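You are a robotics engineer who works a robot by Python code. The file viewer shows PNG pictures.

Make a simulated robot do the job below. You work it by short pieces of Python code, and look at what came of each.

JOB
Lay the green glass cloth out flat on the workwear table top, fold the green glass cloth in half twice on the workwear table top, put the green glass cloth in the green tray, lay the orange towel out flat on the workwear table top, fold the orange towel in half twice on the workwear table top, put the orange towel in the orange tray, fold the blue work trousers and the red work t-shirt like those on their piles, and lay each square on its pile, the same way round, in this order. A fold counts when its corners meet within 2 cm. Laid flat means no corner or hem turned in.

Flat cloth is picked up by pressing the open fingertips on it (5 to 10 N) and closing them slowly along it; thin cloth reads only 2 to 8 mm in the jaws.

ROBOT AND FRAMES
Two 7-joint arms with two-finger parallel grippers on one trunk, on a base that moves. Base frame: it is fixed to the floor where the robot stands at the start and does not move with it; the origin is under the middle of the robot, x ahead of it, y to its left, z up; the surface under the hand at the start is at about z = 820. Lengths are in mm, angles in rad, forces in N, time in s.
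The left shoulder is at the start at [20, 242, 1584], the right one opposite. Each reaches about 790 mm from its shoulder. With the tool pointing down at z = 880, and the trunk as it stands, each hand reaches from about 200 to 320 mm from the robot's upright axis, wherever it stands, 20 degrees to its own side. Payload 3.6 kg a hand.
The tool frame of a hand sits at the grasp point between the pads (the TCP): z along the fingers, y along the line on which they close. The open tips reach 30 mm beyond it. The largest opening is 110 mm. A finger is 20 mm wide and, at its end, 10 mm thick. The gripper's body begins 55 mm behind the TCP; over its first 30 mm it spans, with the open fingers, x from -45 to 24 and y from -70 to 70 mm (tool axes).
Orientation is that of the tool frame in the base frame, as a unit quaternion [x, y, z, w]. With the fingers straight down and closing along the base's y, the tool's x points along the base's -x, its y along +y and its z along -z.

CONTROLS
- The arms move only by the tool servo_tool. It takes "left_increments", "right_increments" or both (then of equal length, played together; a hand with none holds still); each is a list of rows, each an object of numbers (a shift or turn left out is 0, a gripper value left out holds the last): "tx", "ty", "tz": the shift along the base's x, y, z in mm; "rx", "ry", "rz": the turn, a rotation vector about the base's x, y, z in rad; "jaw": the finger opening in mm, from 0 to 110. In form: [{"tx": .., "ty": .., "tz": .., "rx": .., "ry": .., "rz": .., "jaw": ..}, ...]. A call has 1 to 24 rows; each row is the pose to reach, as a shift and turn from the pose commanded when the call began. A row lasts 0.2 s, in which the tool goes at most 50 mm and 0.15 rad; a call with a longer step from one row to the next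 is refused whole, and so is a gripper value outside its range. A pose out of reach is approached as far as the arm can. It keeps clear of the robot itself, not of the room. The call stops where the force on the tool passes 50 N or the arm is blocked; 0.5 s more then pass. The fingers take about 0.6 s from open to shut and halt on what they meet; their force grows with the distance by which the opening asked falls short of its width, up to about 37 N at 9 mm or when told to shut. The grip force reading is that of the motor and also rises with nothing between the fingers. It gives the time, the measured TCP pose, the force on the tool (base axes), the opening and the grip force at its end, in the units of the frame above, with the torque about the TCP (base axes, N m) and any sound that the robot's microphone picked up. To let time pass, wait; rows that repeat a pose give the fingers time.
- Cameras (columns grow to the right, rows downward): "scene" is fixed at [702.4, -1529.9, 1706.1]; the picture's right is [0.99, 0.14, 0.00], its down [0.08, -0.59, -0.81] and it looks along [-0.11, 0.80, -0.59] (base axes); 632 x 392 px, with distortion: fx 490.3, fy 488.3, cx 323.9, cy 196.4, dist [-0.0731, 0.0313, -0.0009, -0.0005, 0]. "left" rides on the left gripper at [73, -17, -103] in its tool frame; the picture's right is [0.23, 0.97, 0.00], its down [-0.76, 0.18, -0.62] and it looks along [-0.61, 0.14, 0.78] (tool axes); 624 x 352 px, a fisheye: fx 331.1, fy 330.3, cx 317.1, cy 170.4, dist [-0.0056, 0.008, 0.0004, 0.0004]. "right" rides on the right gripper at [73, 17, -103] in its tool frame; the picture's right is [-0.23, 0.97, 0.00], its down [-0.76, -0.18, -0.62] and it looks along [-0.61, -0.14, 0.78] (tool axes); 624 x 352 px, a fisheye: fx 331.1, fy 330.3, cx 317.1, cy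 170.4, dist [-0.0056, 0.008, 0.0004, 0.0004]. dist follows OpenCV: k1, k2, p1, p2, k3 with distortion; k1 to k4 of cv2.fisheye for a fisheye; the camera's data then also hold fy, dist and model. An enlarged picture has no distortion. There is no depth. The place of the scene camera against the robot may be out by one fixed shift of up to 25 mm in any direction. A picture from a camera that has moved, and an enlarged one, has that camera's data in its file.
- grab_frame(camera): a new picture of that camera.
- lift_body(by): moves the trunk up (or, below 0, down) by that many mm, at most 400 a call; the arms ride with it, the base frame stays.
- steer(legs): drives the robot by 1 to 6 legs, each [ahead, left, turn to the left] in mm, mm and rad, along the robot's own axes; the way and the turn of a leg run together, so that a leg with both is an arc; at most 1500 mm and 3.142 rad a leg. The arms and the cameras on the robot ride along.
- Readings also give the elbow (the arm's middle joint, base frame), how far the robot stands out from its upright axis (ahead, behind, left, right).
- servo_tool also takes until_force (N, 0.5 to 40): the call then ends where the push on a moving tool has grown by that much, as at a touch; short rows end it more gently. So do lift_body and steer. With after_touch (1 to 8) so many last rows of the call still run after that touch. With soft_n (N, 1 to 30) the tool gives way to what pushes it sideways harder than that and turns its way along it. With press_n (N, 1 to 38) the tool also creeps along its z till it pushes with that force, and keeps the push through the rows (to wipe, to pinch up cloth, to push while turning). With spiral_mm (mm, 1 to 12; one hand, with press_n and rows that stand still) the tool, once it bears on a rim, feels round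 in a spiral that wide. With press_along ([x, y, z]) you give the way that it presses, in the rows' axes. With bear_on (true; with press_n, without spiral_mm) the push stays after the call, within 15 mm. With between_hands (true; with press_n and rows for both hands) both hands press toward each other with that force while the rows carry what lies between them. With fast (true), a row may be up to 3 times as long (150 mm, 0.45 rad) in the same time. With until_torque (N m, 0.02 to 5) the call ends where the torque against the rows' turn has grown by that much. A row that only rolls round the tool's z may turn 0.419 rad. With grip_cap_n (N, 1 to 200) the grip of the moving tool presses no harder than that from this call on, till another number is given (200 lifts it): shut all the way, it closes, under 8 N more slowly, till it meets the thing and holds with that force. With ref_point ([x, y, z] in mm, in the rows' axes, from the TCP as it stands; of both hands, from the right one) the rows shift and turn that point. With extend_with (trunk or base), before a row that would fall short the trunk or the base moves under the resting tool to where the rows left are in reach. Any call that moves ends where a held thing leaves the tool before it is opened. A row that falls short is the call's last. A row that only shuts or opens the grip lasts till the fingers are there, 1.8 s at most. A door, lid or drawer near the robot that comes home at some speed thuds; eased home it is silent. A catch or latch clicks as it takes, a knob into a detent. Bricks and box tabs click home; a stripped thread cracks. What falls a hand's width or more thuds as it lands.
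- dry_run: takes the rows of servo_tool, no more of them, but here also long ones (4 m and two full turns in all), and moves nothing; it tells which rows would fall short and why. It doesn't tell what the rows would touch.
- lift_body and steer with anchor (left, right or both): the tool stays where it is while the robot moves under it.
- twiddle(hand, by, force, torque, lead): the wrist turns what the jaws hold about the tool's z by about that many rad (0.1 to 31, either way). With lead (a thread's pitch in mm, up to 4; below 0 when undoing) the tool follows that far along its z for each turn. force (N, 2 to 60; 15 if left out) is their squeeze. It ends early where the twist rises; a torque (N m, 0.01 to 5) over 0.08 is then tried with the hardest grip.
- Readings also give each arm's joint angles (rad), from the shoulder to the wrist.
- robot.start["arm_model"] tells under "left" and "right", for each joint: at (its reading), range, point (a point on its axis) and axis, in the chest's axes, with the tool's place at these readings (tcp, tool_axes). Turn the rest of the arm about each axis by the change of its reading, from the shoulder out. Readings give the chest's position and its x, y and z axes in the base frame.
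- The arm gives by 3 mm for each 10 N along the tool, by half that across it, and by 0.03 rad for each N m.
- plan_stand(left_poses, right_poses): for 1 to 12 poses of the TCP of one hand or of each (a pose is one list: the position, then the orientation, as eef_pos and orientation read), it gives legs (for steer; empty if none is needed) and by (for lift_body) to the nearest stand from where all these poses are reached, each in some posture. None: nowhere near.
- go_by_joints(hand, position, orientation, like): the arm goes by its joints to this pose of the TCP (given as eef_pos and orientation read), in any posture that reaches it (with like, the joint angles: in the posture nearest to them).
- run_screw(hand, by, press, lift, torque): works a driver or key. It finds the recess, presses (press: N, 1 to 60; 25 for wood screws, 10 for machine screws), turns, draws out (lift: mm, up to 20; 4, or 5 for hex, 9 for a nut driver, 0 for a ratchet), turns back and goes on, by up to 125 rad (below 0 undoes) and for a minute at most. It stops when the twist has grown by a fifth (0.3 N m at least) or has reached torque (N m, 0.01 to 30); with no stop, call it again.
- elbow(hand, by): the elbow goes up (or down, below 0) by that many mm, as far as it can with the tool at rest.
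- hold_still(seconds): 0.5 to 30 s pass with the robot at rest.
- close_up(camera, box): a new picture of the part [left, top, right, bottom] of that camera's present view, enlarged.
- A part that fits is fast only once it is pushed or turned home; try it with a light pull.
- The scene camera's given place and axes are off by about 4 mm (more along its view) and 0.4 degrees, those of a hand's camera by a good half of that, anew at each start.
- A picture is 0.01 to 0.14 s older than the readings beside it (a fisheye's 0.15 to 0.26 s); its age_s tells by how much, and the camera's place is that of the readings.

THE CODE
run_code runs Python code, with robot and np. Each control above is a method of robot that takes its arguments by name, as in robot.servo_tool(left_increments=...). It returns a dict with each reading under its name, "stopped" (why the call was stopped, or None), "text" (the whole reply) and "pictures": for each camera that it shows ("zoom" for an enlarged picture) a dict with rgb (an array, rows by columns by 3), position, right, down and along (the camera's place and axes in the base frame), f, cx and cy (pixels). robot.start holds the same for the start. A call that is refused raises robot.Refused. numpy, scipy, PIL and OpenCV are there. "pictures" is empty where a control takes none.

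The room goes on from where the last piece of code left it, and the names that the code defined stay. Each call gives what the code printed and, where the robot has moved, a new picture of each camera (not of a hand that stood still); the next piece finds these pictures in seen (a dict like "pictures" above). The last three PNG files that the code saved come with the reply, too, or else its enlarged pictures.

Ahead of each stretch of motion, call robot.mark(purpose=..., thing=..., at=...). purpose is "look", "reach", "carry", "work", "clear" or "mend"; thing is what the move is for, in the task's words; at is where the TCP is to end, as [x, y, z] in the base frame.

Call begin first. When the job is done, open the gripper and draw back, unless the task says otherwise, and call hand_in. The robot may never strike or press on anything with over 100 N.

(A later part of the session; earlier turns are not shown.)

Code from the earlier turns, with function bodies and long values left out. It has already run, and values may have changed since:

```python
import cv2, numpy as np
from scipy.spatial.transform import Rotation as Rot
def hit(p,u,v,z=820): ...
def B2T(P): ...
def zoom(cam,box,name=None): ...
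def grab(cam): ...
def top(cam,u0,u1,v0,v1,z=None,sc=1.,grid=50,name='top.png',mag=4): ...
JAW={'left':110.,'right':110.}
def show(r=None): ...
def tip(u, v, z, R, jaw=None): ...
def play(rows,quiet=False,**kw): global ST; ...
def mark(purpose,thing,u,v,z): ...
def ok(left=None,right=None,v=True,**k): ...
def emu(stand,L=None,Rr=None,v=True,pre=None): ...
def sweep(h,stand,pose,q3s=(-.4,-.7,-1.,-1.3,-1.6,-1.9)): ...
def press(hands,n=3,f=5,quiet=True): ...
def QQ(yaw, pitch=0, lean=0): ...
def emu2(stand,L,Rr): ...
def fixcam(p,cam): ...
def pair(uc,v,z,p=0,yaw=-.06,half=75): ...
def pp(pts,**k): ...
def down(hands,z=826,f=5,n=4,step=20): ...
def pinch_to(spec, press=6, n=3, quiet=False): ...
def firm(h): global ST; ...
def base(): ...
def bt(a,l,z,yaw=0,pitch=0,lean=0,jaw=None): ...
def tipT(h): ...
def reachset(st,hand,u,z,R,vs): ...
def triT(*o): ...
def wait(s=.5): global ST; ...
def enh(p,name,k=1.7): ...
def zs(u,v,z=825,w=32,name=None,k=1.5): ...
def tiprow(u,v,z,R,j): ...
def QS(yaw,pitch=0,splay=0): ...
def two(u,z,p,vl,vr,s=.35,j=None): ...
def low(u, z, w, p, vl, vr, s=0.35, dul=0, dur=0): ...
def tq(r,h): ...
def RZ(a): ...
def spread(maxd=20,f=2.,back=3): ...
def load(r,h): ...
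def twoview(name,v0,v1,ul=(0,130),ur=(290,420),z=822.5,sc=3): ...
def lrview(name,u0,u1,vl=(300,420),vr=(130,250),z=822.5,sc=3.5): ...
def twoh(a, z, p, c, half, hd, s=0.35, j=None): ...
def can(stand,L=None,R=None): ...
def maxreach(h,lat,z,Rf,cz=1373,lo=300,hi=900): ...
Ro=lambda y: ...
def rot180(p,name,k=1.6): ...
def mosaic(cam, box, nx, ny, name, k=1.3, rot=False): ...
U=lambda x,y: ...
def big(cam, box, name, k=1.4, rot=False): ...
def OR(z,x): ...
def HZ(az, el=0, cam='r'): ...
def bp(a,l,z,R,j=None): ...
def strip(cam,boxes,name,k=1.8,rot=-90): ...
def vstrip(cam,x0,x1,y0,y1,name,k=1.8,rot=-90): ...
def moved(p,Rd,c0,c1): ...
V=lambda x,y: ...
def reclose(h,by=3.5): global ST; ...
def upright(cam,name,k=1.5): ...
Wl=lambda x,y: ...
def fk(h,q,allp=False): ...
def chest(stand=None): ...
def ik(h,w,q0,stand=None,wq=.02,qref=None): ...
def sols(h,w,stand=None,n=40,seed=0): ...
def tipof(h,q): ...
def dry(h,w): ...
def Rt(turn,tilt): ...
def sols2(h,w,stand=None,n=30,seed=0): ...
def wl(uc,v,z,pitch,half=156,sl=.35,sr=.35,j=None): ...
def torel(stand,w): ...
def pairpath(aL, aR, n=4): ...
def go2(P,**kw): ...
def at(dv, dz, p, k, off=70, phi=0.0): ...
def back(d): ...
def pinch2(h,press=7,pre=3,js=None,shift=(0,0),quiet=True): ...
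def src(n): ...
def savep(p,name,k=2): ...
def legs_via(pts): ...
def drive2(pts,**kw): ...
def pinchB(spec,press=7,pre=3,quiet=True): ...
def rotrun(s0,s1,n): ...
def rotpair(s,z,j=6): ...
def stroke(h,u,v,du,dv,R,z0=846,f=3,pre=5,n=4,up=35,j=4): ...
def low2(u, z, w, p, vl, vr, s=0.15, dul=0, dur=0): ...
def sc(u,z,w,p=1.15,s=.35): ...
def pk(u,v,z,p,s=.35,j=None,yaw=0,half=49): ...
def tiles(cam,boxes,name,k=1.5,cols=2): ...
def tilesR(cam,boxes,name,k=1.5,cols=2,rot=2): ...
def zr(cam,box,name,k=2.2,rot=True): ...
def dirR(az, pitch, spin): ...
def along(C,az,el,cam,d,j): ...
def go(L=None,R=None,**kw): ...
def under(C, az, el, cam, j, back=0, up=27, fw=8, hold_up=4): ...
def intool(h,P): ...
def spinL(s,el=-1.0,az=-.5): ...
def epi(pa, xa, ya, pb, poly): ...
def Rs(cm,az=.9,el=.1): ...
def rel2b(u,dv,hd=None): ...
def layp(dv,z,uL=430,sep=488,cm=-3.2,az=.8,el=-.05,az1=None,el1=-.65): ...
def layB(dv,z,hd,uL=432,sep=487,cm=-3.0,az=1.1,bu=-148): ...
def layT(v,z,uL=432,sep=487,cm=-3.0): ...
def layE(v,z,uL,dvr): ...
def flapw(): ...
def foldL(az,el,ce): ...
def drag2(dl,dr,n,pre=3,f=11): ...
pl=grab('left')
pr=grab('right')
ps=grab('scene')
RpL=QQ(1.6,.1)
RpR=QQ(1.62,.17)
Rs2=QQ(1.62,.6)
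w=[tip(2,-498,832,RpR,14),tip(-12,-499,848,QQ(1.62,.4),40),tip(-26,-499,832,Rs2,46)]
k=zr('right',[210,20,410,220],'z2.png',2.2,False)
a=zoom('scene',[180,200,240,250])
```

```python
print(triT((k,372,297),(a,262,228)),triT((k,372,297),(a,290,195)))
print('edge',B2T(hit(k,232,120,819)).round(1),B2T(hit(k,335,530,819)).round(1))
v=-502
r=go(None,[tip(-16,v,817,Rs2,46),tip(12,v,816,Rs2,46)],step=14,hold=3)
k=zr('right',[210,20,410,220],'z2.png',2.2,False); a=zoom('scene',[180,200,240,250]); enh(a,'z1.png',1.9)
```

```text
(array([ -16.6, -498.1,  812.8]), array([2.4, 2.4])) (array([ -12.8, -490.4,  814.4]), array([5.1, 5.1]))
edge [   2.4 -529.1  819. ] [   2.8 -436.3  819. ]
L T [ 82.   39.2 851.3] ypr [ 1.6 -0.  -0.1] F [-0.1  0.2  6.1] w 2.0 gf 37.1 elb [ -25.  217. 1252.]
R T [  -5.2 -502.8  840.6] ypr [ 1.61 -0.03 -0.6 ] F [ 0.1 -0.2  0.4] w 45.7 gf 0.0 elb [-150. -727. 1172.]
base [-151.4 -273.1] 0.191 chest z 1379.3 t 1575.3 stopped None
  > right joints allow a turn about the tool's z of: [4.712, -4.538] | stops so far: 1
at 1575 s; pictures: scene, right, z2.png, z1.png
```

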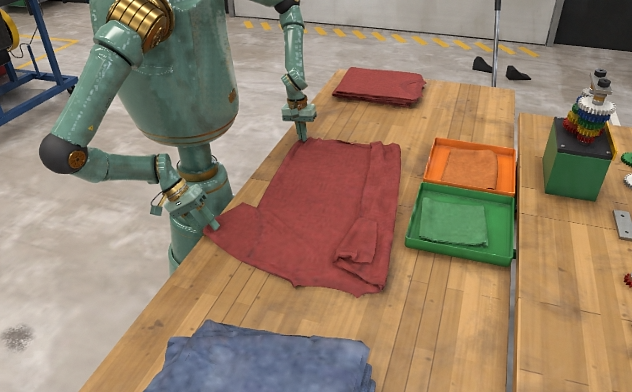

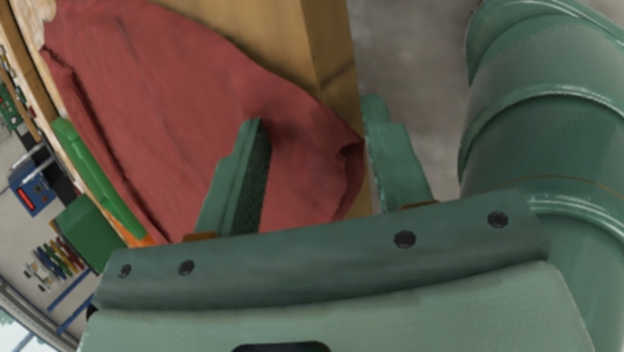

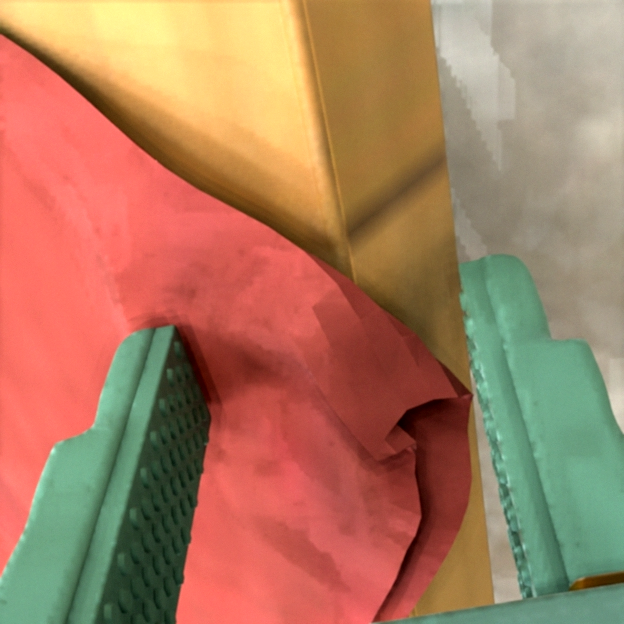

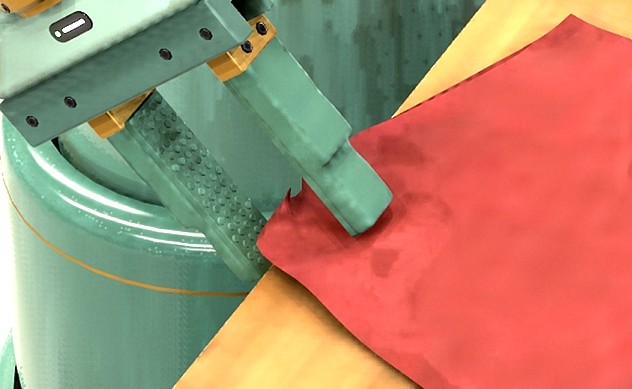

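```python
v=-498
W=[tip(14,v-2,824,Rs2,46),tip(15,v,835,Rs2,46),tip(17,v,838,Rs2,36),tip(17,v,835,Rs2,20),tip(14,v,830,Rs2,0),tip(14,v,830,Rs2,0),tip(14,v,830,Rs2,0)]
r=play({'right':[(p,R_,float(j)) for p,R_,j in W]})
k=zr('right',[210,20,410,220],'z2.png',2.2,False); a=zoom('scene',[180,200,240,250]); enh(a,'z1.png',1.9)
```

```text
L T [ 82.1  39.2 851.3] ypr [ 1.6 -0.  -0.1] F [-0.2 -0.3  5.9] w 2.0 gf 37.2 elb [ -25.  217. 1252.]
R T [  -1.8 -499.5  854.7] ypr [ 1.62 -0.03 -0.6 ] F [0.6 0.  1. ] w 3.0 gf 36.8 elb [-148. -733. 1175.]
base [-151.4 -273.1] 0.191 chest z 1379.6 t 1576.8 stopped None
  > right joints allow a turn about the tool's z of: [4.712, -4.538] | stops so far: 1
at 1577 s; pictures: scene, right, z2.png, z1.png
```

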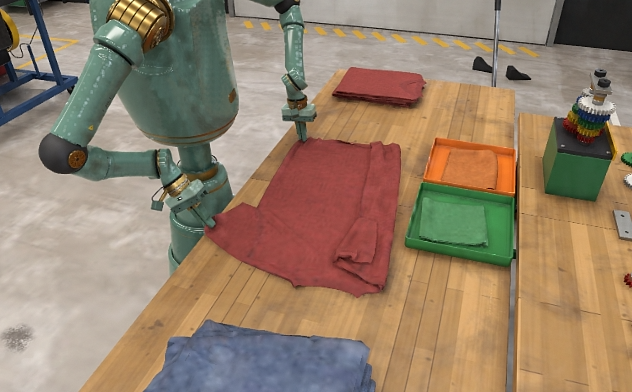

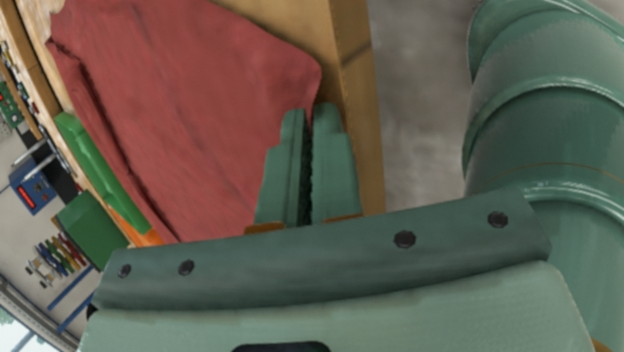

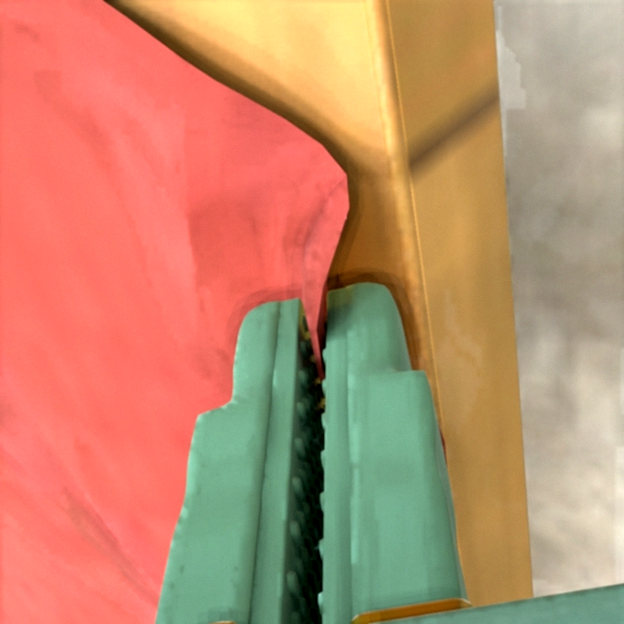

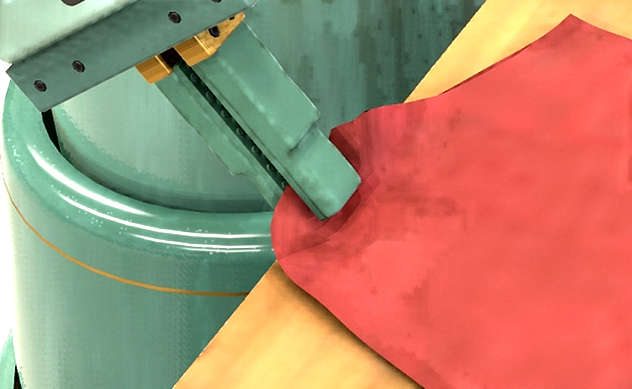

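```python
L=[tip(98,42,862,QQ(1.63,.05)),tip(158,52,888,QQ(1.7,-.1)),tip(205,57,866,QQ(1.77,-.25)),tip(222,58,842,QQ(1.8,-.3))]
R=[tip(65,-496,900,QQ(1.65,.4)),tip(230,-478,962,QQ(1.7,.05)),tip(375,-455,912,QQ(1.77,0)),tip(422,-444,858,QQ(1.8,.05))]
mark('work','red work t-shirt',445,-440,850)
r=go(L,R,step=35,hold=3)
top('scene',-100,650,-720,210,z=828,sc=1.0,grid=50,name='z2.png'); a=zoom('scene',[230,120,430,310]); enh(a,'z1.png',1.6)
```

```text
L T [233.3  58.  868.8] ypr [1.79 0.07 0.29] F [ 0.6 -0.4 -0.1] w 2.0 gf 37.1 elb [  76.  105. 1241.]
R T [ 421.9 -444.2  887.2] ypr [ 1.8  -0.02 -0.05] F [-0.4 -0.4 -0.8] w 2.8 gf 37.0 elb [ 154. -543. 1168.]
base [-151.4 -273.1] 0.191 chest z 1378.3 t 1580.7 stopped None
  > left joints allow a turn about the tool's z of: [1.571, -4.538] | right joints allow a turn about the tool's z of: [4.538, -2.094] | stops so far: 1
at 1581 s; pictures: scene, right, left, z2.png, z1.png
```

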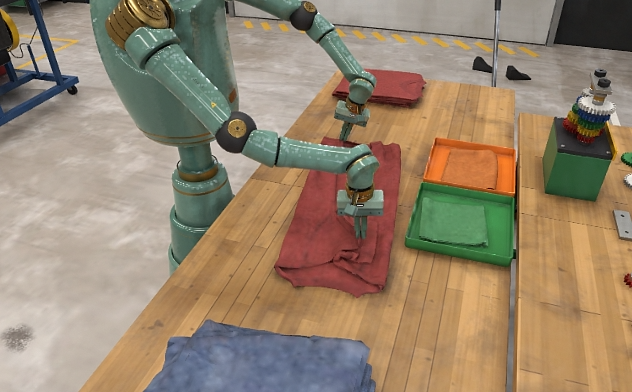

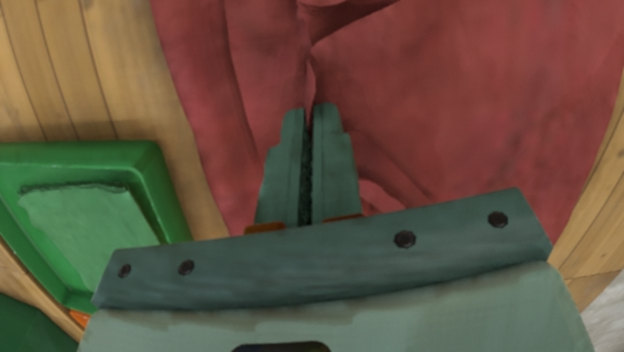

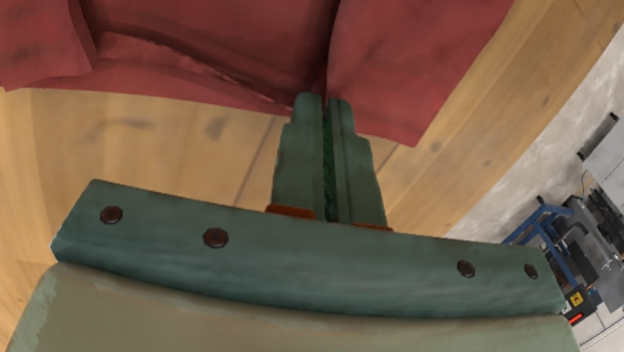

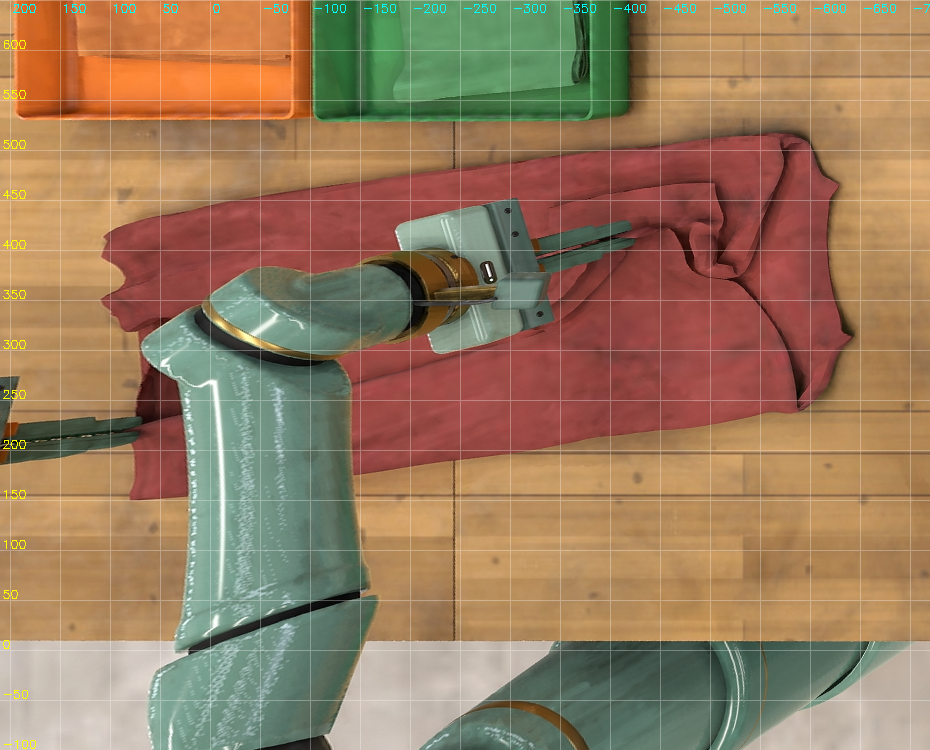

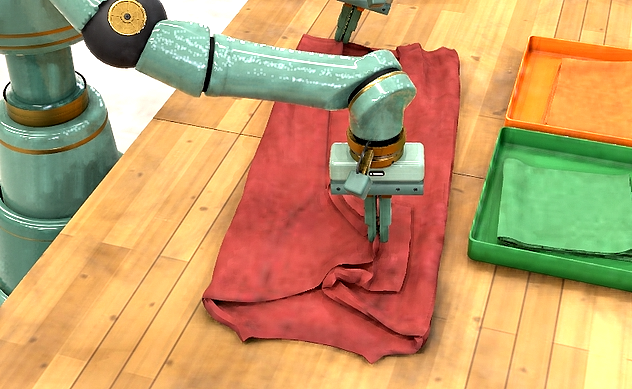

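```python
RLe=QQ(1.8,-.3); RRe=QQ(1.8,.1)
r=go([tip(235,60,836,RLe)],[tip(452,-441,848,RRe)],step=14,quiet=True,hold=1)
mark('clear','red work t-shirt',470,-440,930)
r=robot.servo_tool(left_increments=[{'jaw':18}],right_increments=[{'jaw':18}]); ST=r; JAW['left']=18.; JAW['right']=18.
L=[tip(262,63,842,RLe),tip(275,90,900,QQ(1.7,-.1)),tip(230,170,960,QQ(1.6,0),20)]
R=[tip(474,-438,858,QQ(1.8,.2)),tip(470,-440,930,QQ(1.7,.3)),tip(300,-640,1000,QQ(1.2,.1),30)]
r=go(L,R,step=35,hold=3)
top('scene',0,600,-720,210,z=828,sc=1.0,grid=50,name='z2.png'); a=zoom('scene',[230,120,430,310]); enh(a,'z1.png',1.6)
```

```text
L T [232.5 172.  988. ] ypr [1.6 0.  0. ] F [-0.3 -0.1 -0.2] w 18.8 gf 0.0 elb [  -3.  232. 1339.]
R T [ 296.4 -640.2 1029.1] ypr [ 1.21  0.03 -0.09] F [-0.6 -0.3 -0.4] w 30.0 gf 0.1 elb [  18. -768. 1235.]
base [-151.4 -273.1] 0.191 chest z 1377.7 t 1586.9 stopped None
  > left joints allow a turn about the tool's z of: [1.571, -4.712] | right joints allow a turn about the tool's z of: [2.967, -2.793] | stops so far: 1
at 1587 s; pictures: scene, right, left, z2.png, z1.png
```

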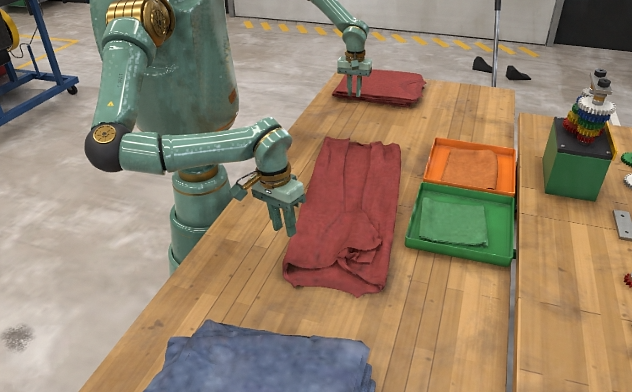

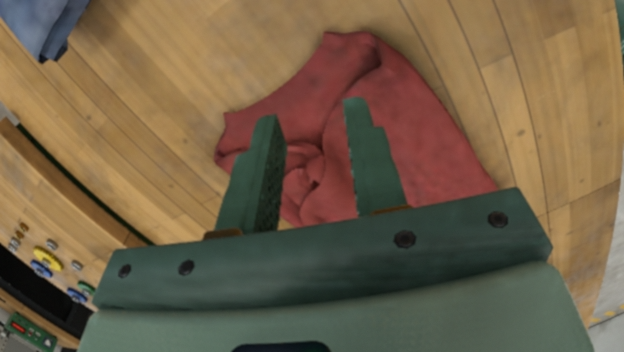

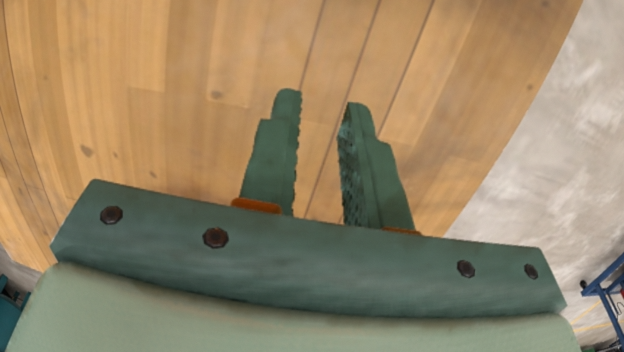

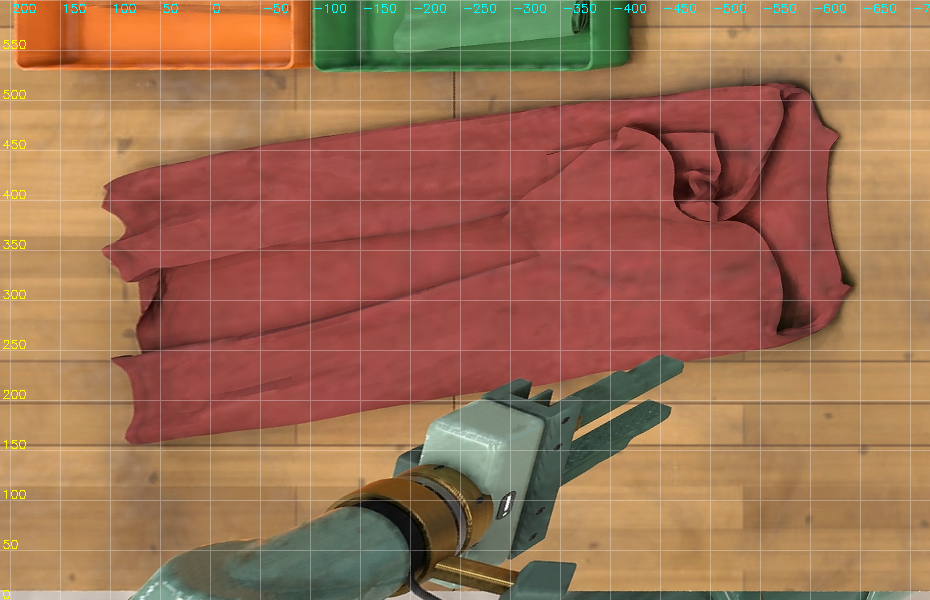

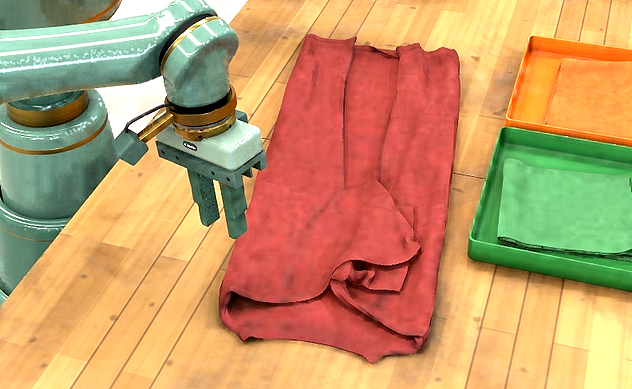

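```python
a=zoom('scene',[272,215,402,300]); enh(a,'z1.png',1.7); b=zoom('scene',[315,128,410,187]); enh(b,'z2.png',1.8)
k=zr('right',[200,10,440,250],'z3.png',2.2,False)
```

```text
at 1587 s; pictures: z1.png, z2.png, z3.png
```

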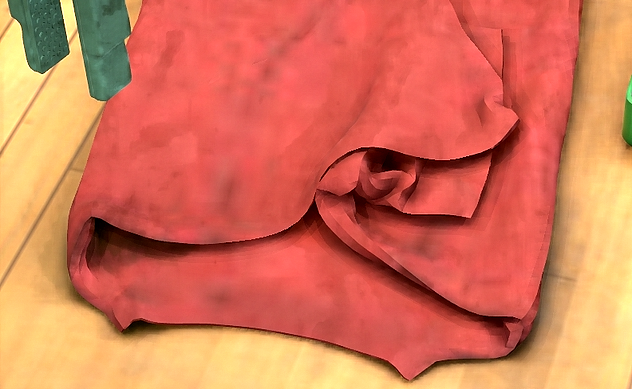

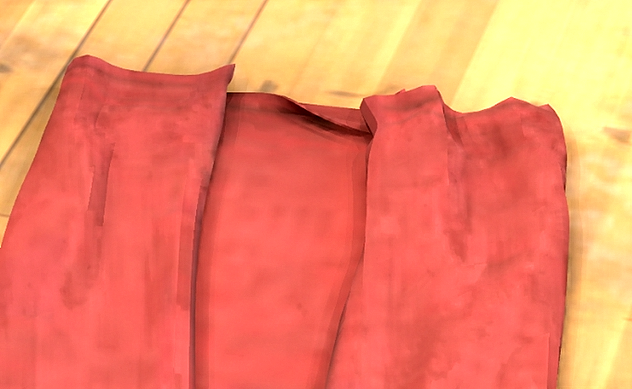

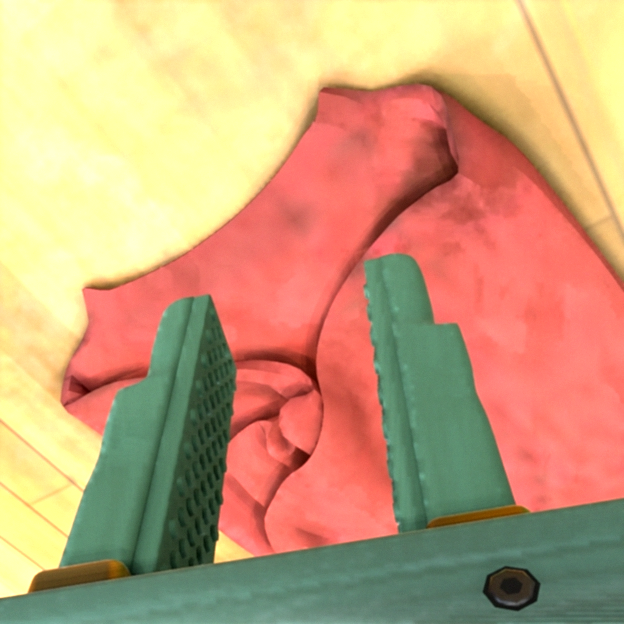

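```python
print('apex',triT((a,95,217),(k,458,170)))
print('neck near',triT((a,124,331),(k,322,89)),'neck far',triT((a,410,380),(k,85,289)))
print('sh near',triT((a,75,288),(k,432,86)),'sh far',triT((a,526,338),(k,63,402)))
print('knot',triT((a,318,190),(k,316,385)),triT((a,365,150),(k,318,440)))
```

```text
apex (array([ 278.3, -589.6,  851.5]), array([0.3, 0.3]))
neck near (array([ 311.8, -635.1,  820.6]), array([0.5, 0.5])) neck far (array([ 463.6, -618.6,  816.9]), array([0.5, 0.5]))
sh near (array([ 275.1, -612.8,  819.8]), array([0.8, 0.8])) sh far (array([ 516.3, -579. ,  827.7]), array([2.7, 2.7]))
knot (array([ 384.8, -526.4,  844.7]), array([0.6, 0.6])) (array([ 402.1, -497.2,  850.8]), array([3.1, 3.1]))
at 1587 s; pictures: none, as the robot has not moved
```

```python
YA=.134
def hem2(uc,vc,z,pn=.45,pf=.1,lean=0,j=None,half=91):
    n=np.array([np.cos(YA),np.sin(YA)]); A=Rot.from_rotvec([0,0,YA])
    return tip(uc-half*n[0],vc-half*n[1],z,A*QQ(0,pn,lean),j),tip(uc+half*n[0],vc+half*n[1],z,A*QQ(0,pf,lean),j)
def axis(s): return 293+.133*s,80-.991*s   # s: from the hem toward the collar
for hd in (.2,.45):
  for s,z in((20,828),(250,1060),(440,1060),(680,865)):
    u,v=axis(s); out=[]
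    for dv in (-200,-100,0,100,200,300,400):
        l,r_=hem2(u,v,z,pf=.1 if s<400 else .35); st=(-142,v-dv,hd,1378)
        b0=[bt(420,230,1050,0,.3)],[bt(420,-260,1050,0,.3)]
        out.append(int(can(st,[hem2(u,v,z+80,pf=.2)[0],l],None) and can(st,None,[hem2(u,v,z+80,pf=.2)[1],r_])))
    print(hd,s,out)
```

```text
0.2 20 [0, 0, 1, 0, 0, 0, 0]
0.2 250 [0, 1, 1, 1, 0, 0, 0]
0.2 440 [0, 1, 1, 1, 0, 0, 0]
0.2 680 [0, 0, 1, 0, 0, 0, 0]
0.45 20 [0, 0, 0, 1, 0, 0, 0]
0.45 250 [0, 0, 1, 1, 1, 0, 0]
0.45 440 [0, 0, 1, 1, 1, 0, 0]
0.45 680 [0, 0, 0, 1, 0, 0, 0]
at 1587 s; pictures: scene
```

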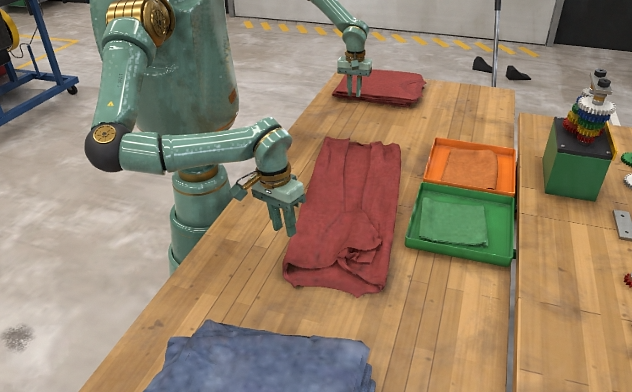

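```python
def scan(hd,s,z,dvs,**k):
    u,v=axis(s); L_=[];R_=[]
    for dv in dvs:
        l,r_=hem2(u,v,z,**k); l0,r0=hem2(u,v,z+60,**k); st=(-140,v-dv,hd,1378)
        L_.append(int(can(st,[l0,l],None))); R_.append(int(can(st,None,[r0,r_])))
    print(hd,s,z,k,'L',[d for d,x in zip(dvs,L_) if x],'R',[d for d,x in zip(dvs,R_) if x])
for hd in (.35,.55):
    scan(hd,20,828,(0,60,120,180,240),pn=.45,pf=.3,lean=-.15)
    scan(hd,200,1010,(-120,-60,0,60,120),pn=.45,pf=.3,lean=0)
    scan(hd,500,1030,(120,180,240,300,360),pn=.5,pf=.45,lean=.3)
    scan(hd,680,865,(-60,0,60,120,180),pn=.55,pf=.5,lean=.3)
```

```text
0.35 20 828 {'pn': 0.45, 'pf': 0.3, 'lean': -0.15} L [0, 60] R [0, 60]
0.35 200 1010 {'pn': 0.45, 'pf': 0.3, 'lean': 0} L [-60, 0, 60, 120] R [-120, -60, 0, 60, 120]
0.35 500 1030 {'pn': 0.5, 'pf': 0.45, 'lean': 0.3} L [120, 180, 240, 300, 360] R [120, 180, 240]
0.35 680 865 {'pn': 0.55, 'pf': 0.5, 'lean': 0.3} L [60, 120, 180] R [-60, 0, 60, 120]
0.55 20 828 {'pn': 0.45, 'pf': 0.3, 'lean': -0.15} L [0, 60, 120, 180, 240] R [0, 60, 120]
0.55 200 1010 {'pn': 0.45, 'pf': 0.3, 'lean': 0} L [0, 60, 120] R [-120, -60, 0, 60, 120]
0.55 500 1030 {'pn': 0.5, 'pf': 0.45, 'lean': 0.3} L [120, 180, 240, 300, 360] R [120, 180, 240, 300]
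0.55 680 865 {'pn': 0.55, 'pf': 0.5, 'lean': 0.3} L [120, 180] R [-60, 0, 60, 120, 180]
at 1587 s; pictures: scene
```

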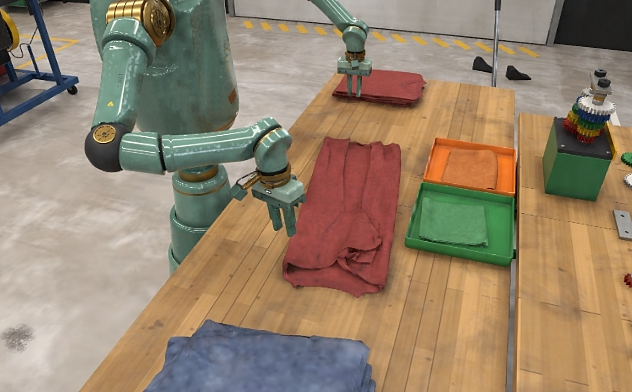

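```python
show()
p=robot.grab_frame(camera='scene')['pictures']['scene']
from PIL import Image
Image.fromarray(p['rgb']).resize((1264,784),Image.LANCZOS).save('z1.png')
tl=top('scene',50,650,-720,200,z=826,sc=1.3,name='z2.png')
tl=top('scene',0,550,330,760,z=860,sc=2,name='z3.png')
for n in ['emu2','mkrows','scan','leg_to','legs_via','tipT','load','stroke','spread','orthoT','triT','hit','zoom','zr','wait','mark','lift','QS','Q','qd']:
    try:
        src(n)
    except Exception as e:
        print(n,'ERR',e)
```

```text
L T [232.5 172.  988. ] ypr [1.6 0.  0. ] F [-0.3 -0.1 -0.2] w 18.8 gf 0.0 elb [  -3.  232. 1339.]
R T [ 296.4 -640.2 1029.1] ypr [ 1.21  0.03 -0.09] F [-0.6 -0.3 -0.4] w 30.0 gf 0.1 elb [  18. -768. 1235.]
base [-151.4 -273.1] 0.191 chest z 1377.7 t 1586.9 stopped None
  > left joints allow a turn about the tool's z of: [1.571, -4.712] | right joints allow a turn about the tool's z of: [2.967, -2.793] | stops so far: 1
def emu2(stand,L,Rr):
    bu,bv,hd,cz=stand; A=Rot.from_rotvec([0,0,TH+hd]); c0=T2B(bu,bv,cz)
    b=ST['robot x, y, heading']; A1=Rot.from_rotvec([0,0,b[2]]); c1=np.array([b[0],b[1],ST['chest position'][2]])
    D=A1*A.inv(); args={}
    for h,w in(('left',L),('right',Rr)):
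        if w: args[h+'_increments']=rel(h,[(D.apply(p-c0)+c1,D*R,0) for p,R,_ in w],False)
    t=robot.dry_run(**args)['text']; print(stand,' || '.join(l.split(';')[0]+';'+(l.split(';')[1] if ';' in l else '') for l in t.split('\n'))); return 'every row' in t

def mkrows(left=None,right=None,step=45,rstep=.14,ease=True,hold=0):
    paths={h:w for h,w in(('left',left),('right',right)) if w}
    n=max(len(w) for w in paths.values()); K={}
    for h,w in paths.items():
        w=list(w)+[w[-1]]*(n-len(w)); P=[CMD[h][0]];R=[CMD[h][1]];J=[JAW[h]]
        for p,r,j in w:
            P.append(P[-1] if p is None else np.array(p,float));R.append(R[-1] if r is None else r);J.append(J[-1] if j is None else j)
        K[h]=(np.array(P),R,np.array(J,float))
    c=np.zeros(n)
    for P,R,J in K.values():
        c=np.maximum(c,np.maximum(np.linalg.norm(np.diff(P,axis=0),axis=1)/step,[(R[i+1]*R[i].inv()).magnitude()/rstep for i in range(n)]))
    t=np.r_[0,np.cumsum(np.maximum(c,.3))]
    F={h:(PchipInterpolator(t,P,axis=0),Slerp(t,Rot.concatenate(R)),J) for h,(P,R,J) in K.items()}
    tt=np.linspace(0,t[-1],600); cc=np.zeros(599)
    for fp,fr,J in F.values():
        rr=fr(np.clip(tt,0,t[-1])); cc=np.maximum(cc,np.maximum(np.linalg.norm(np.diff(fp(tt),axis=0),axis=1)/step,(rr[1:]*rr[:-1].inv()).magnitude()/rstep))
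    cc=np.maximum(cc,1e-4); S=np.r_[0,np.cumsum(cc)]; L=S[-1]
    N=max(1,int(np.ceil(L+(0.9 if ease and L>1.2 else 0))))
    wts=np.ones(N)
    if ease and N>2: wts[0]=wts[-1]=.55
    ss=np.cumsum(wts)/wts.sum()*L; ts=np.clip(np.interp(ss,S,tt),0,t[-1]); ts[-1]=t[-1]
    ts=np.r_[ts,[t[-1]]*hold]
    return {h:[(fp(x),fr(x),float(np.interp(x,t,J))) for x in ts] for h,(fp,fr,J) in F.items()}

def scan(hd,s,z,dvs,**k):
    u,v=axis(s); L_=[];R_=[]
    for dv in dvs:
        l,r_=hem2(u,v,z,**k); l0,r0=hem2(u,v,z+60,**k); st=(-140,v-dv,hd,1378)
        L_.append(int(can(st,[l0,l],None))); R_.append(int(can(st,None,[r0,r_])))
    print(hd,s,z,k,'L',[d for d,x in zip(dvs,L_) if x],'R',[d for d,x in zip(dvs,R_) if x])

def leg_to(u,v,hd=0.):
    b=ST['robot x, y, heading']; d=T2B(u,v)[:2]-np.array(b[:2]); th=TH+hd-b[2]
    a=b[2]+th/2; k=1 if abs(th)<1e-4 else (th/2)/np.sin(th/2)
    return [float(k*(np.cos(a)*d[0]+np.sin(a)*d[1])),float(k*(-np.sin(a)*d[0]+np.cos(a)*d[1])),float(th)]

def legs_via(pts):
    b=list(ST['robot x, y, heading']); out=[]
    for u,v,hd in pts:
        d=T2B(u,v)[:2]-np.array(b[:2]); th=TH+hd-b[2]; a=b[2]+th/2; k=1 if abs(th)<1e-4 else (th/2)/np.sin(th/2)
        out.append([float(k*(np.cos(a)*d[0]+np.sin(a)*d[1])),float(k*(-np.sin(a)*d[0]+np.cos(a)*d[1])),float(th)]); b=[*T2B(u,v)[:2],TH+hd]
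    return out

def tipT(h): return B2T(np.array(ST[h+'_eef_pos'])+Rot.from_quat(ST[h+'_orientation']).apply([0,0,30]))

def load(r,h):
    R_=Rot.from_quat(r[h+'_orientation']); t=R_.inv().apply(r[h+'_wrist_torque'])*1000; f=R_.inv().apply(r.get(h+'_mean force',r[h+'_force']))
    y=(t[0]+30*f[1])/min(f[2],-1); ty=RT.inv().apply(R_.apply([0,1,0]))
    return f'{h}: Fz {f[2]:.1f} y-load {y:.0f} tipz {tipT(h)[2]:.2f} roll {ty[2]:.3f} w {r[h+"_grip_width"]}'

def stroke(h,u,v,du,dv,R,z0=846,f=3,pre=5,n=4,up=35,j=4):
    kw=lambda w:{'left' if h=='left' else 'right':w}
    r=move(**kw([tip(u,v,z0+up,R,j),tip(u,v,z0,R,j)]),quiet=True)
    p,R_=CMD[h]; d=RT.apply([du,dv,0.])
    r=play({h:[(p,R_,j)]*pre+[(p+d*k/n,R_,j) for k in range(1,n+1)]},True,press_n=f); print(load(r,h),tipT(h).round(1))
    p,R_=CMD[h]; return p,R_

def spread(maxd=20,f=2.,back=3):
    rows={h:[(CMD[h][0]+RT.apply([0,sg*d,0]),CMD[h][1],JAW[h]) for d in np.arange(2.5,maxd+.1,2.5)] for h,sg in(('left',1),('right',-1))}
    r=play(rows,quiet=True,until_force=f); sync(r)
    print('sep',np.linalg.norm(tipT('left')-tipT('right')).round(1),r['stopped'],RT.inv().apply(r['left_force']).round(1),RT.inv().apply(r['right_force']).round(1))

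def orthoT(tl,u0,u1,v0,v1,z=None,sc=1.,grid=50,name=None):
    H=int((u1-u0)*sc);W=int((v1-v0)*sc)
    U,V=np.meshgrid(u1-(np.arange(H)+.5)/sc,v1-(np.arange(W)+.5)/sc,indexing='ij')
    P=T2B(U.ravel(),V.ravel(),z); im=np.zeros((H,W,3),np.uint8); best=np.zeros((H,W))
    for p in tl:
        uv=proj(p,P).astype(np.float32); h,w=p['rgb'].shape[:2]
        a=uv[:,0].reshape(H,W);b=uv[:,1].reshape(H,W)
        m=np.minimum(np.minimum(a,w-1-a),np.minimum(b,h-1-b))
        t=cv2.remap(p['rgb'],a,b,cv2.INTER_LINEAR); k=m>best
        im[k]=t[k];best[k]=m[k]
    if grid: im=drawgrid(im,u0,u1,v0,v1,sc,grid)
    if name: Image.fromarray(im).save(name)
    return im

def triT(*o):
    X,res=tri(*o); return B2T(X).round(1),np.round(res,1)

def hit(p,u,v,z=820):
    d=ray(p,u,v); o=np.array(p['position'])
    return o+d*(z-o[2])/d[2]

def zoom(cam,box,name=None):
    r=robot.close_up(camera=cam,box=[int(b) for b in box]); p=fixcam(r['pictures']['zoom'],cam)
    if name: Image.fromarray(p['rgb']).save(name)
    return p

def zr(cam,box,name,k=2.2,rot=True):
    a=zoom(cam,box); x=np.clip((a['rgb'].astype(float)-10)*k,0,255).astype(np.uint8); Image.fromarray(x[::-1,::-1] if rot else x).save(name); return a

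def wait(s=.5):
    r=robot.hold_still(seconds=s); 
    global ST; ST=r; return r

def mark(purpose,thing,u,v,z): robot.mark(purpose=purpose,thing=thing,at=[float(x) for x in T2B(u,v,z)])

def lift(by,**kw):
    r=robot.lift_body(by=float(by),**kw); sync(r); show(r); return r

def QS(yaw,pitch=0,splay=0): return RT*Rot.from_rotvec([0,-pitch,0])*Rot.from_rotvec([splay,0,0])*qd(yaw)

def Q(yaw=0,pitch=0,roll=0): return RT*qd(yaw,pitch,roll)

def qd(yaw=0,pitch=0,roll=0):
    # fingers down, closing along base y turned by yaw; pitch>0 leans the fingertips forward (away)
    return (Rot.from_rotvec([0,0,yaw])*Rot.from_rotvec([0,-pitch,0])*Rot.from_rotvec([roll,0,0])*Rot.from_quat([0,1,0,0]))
at 1587 s; pictures: z1.png, z2.png, z3.png
```

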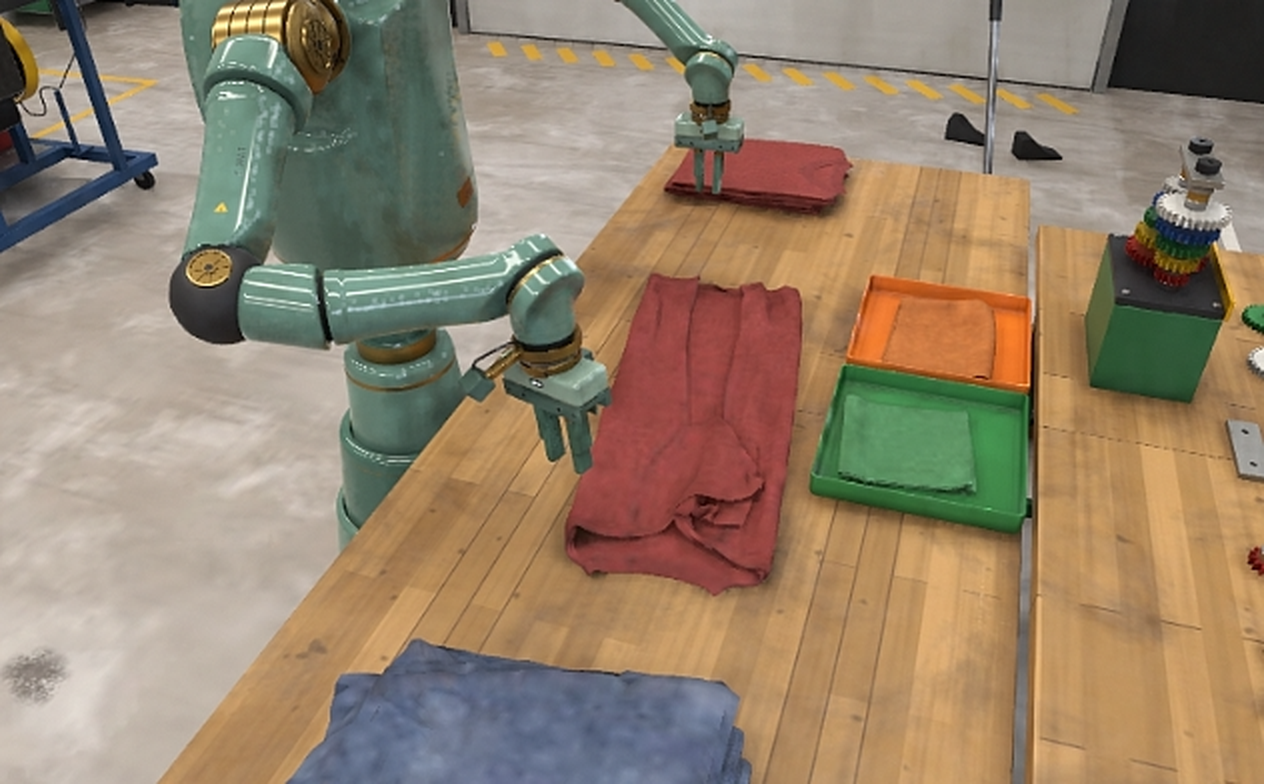

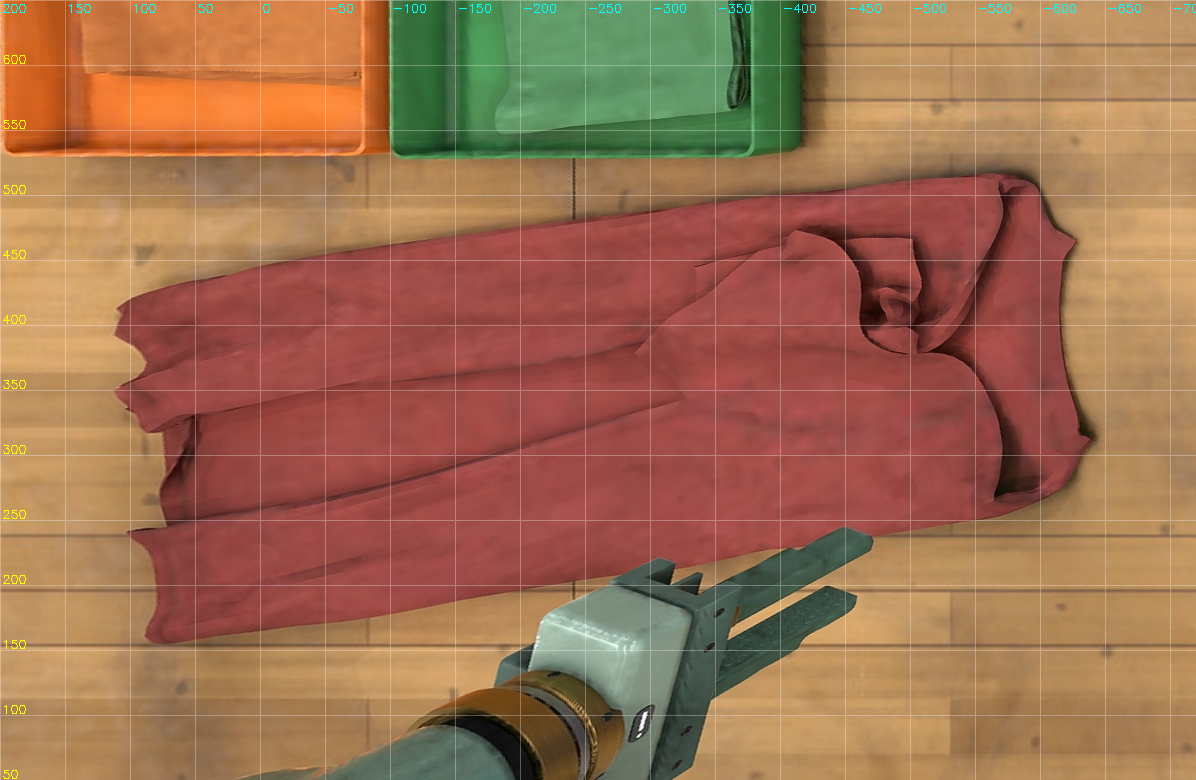

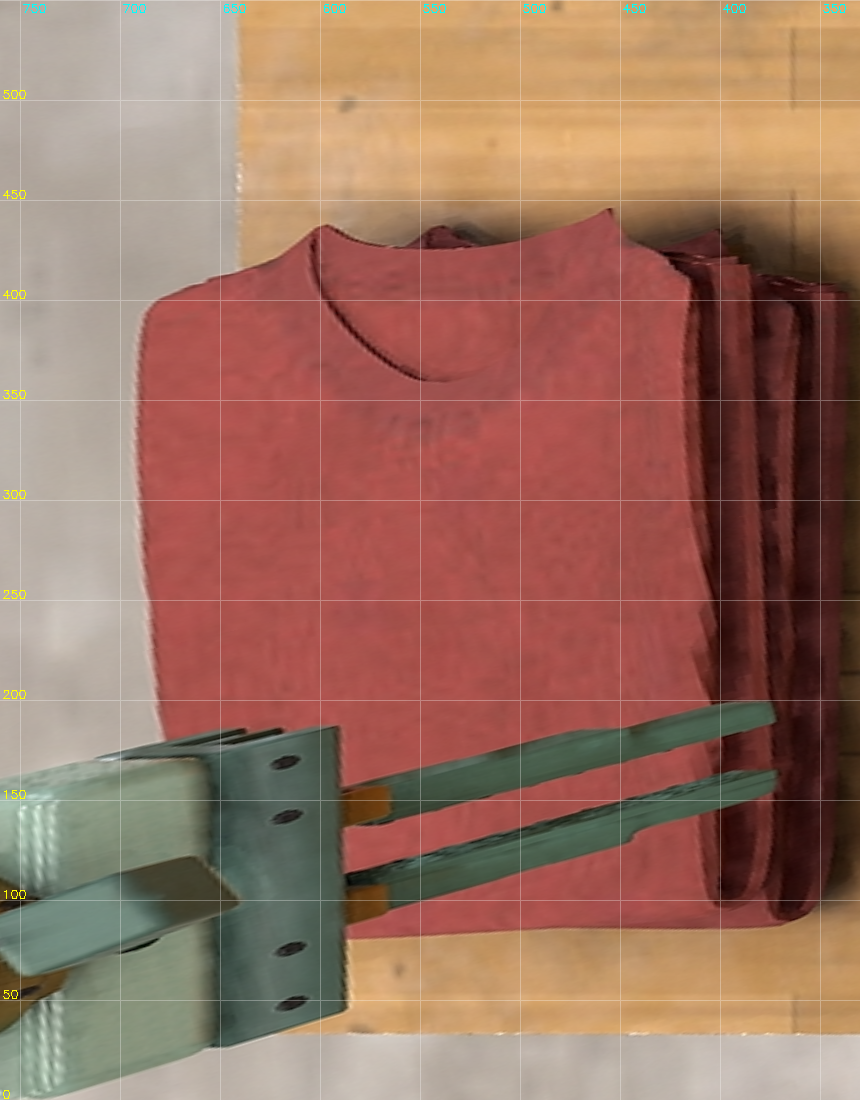

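```python
a=zoom('scene',(270,225,400,305),'z1.png')
b=zoom('scene',(312,125,412,187),'z2.png')
r=robot.grab_frame(camera='right')['pictures']['right']; l=robot.grab_frame(camera='left')['pictures']['left']
Image.fromarray(np.vstack([np.clip(r['rgb']*1.4,0,255).astype(np.uint8),np.clip(l['rgb']*1.4,0,255).astype(np.uint8)])).resize((936,1056),Image.LANCZOS).save('z3.png')
print(ST['left_joints'] if 'left_joints' in ST else [k for k in ST])
```

```text
['stopped', 'text', 'time_s', 'left_eef_pos', 'left_orientation', 'left_force', 'left_mean force', 'left_wrist_torque', 'left_grip_width', 'left_gripper_force', 'left_joint angles', 'left_elbow', 'right_eef_pos', 'right_orientation', 'right_force', 'right_mean force', 'right_wrist_torque', 'right_grip_width', 'right_gripper_force', 'right_joint angles', 'right_elbow', "left joints allow a turn about the tool's z of", "right joints allow a turn about the tool's z of", 'trunk travel left (down, up)', 'robot x, y, heading', 'stands out', 'chest position', 'chest axes', 'stops so far', 'pictures']
at 1587 s; pictures: z1.png, z2.png, z3.png
```

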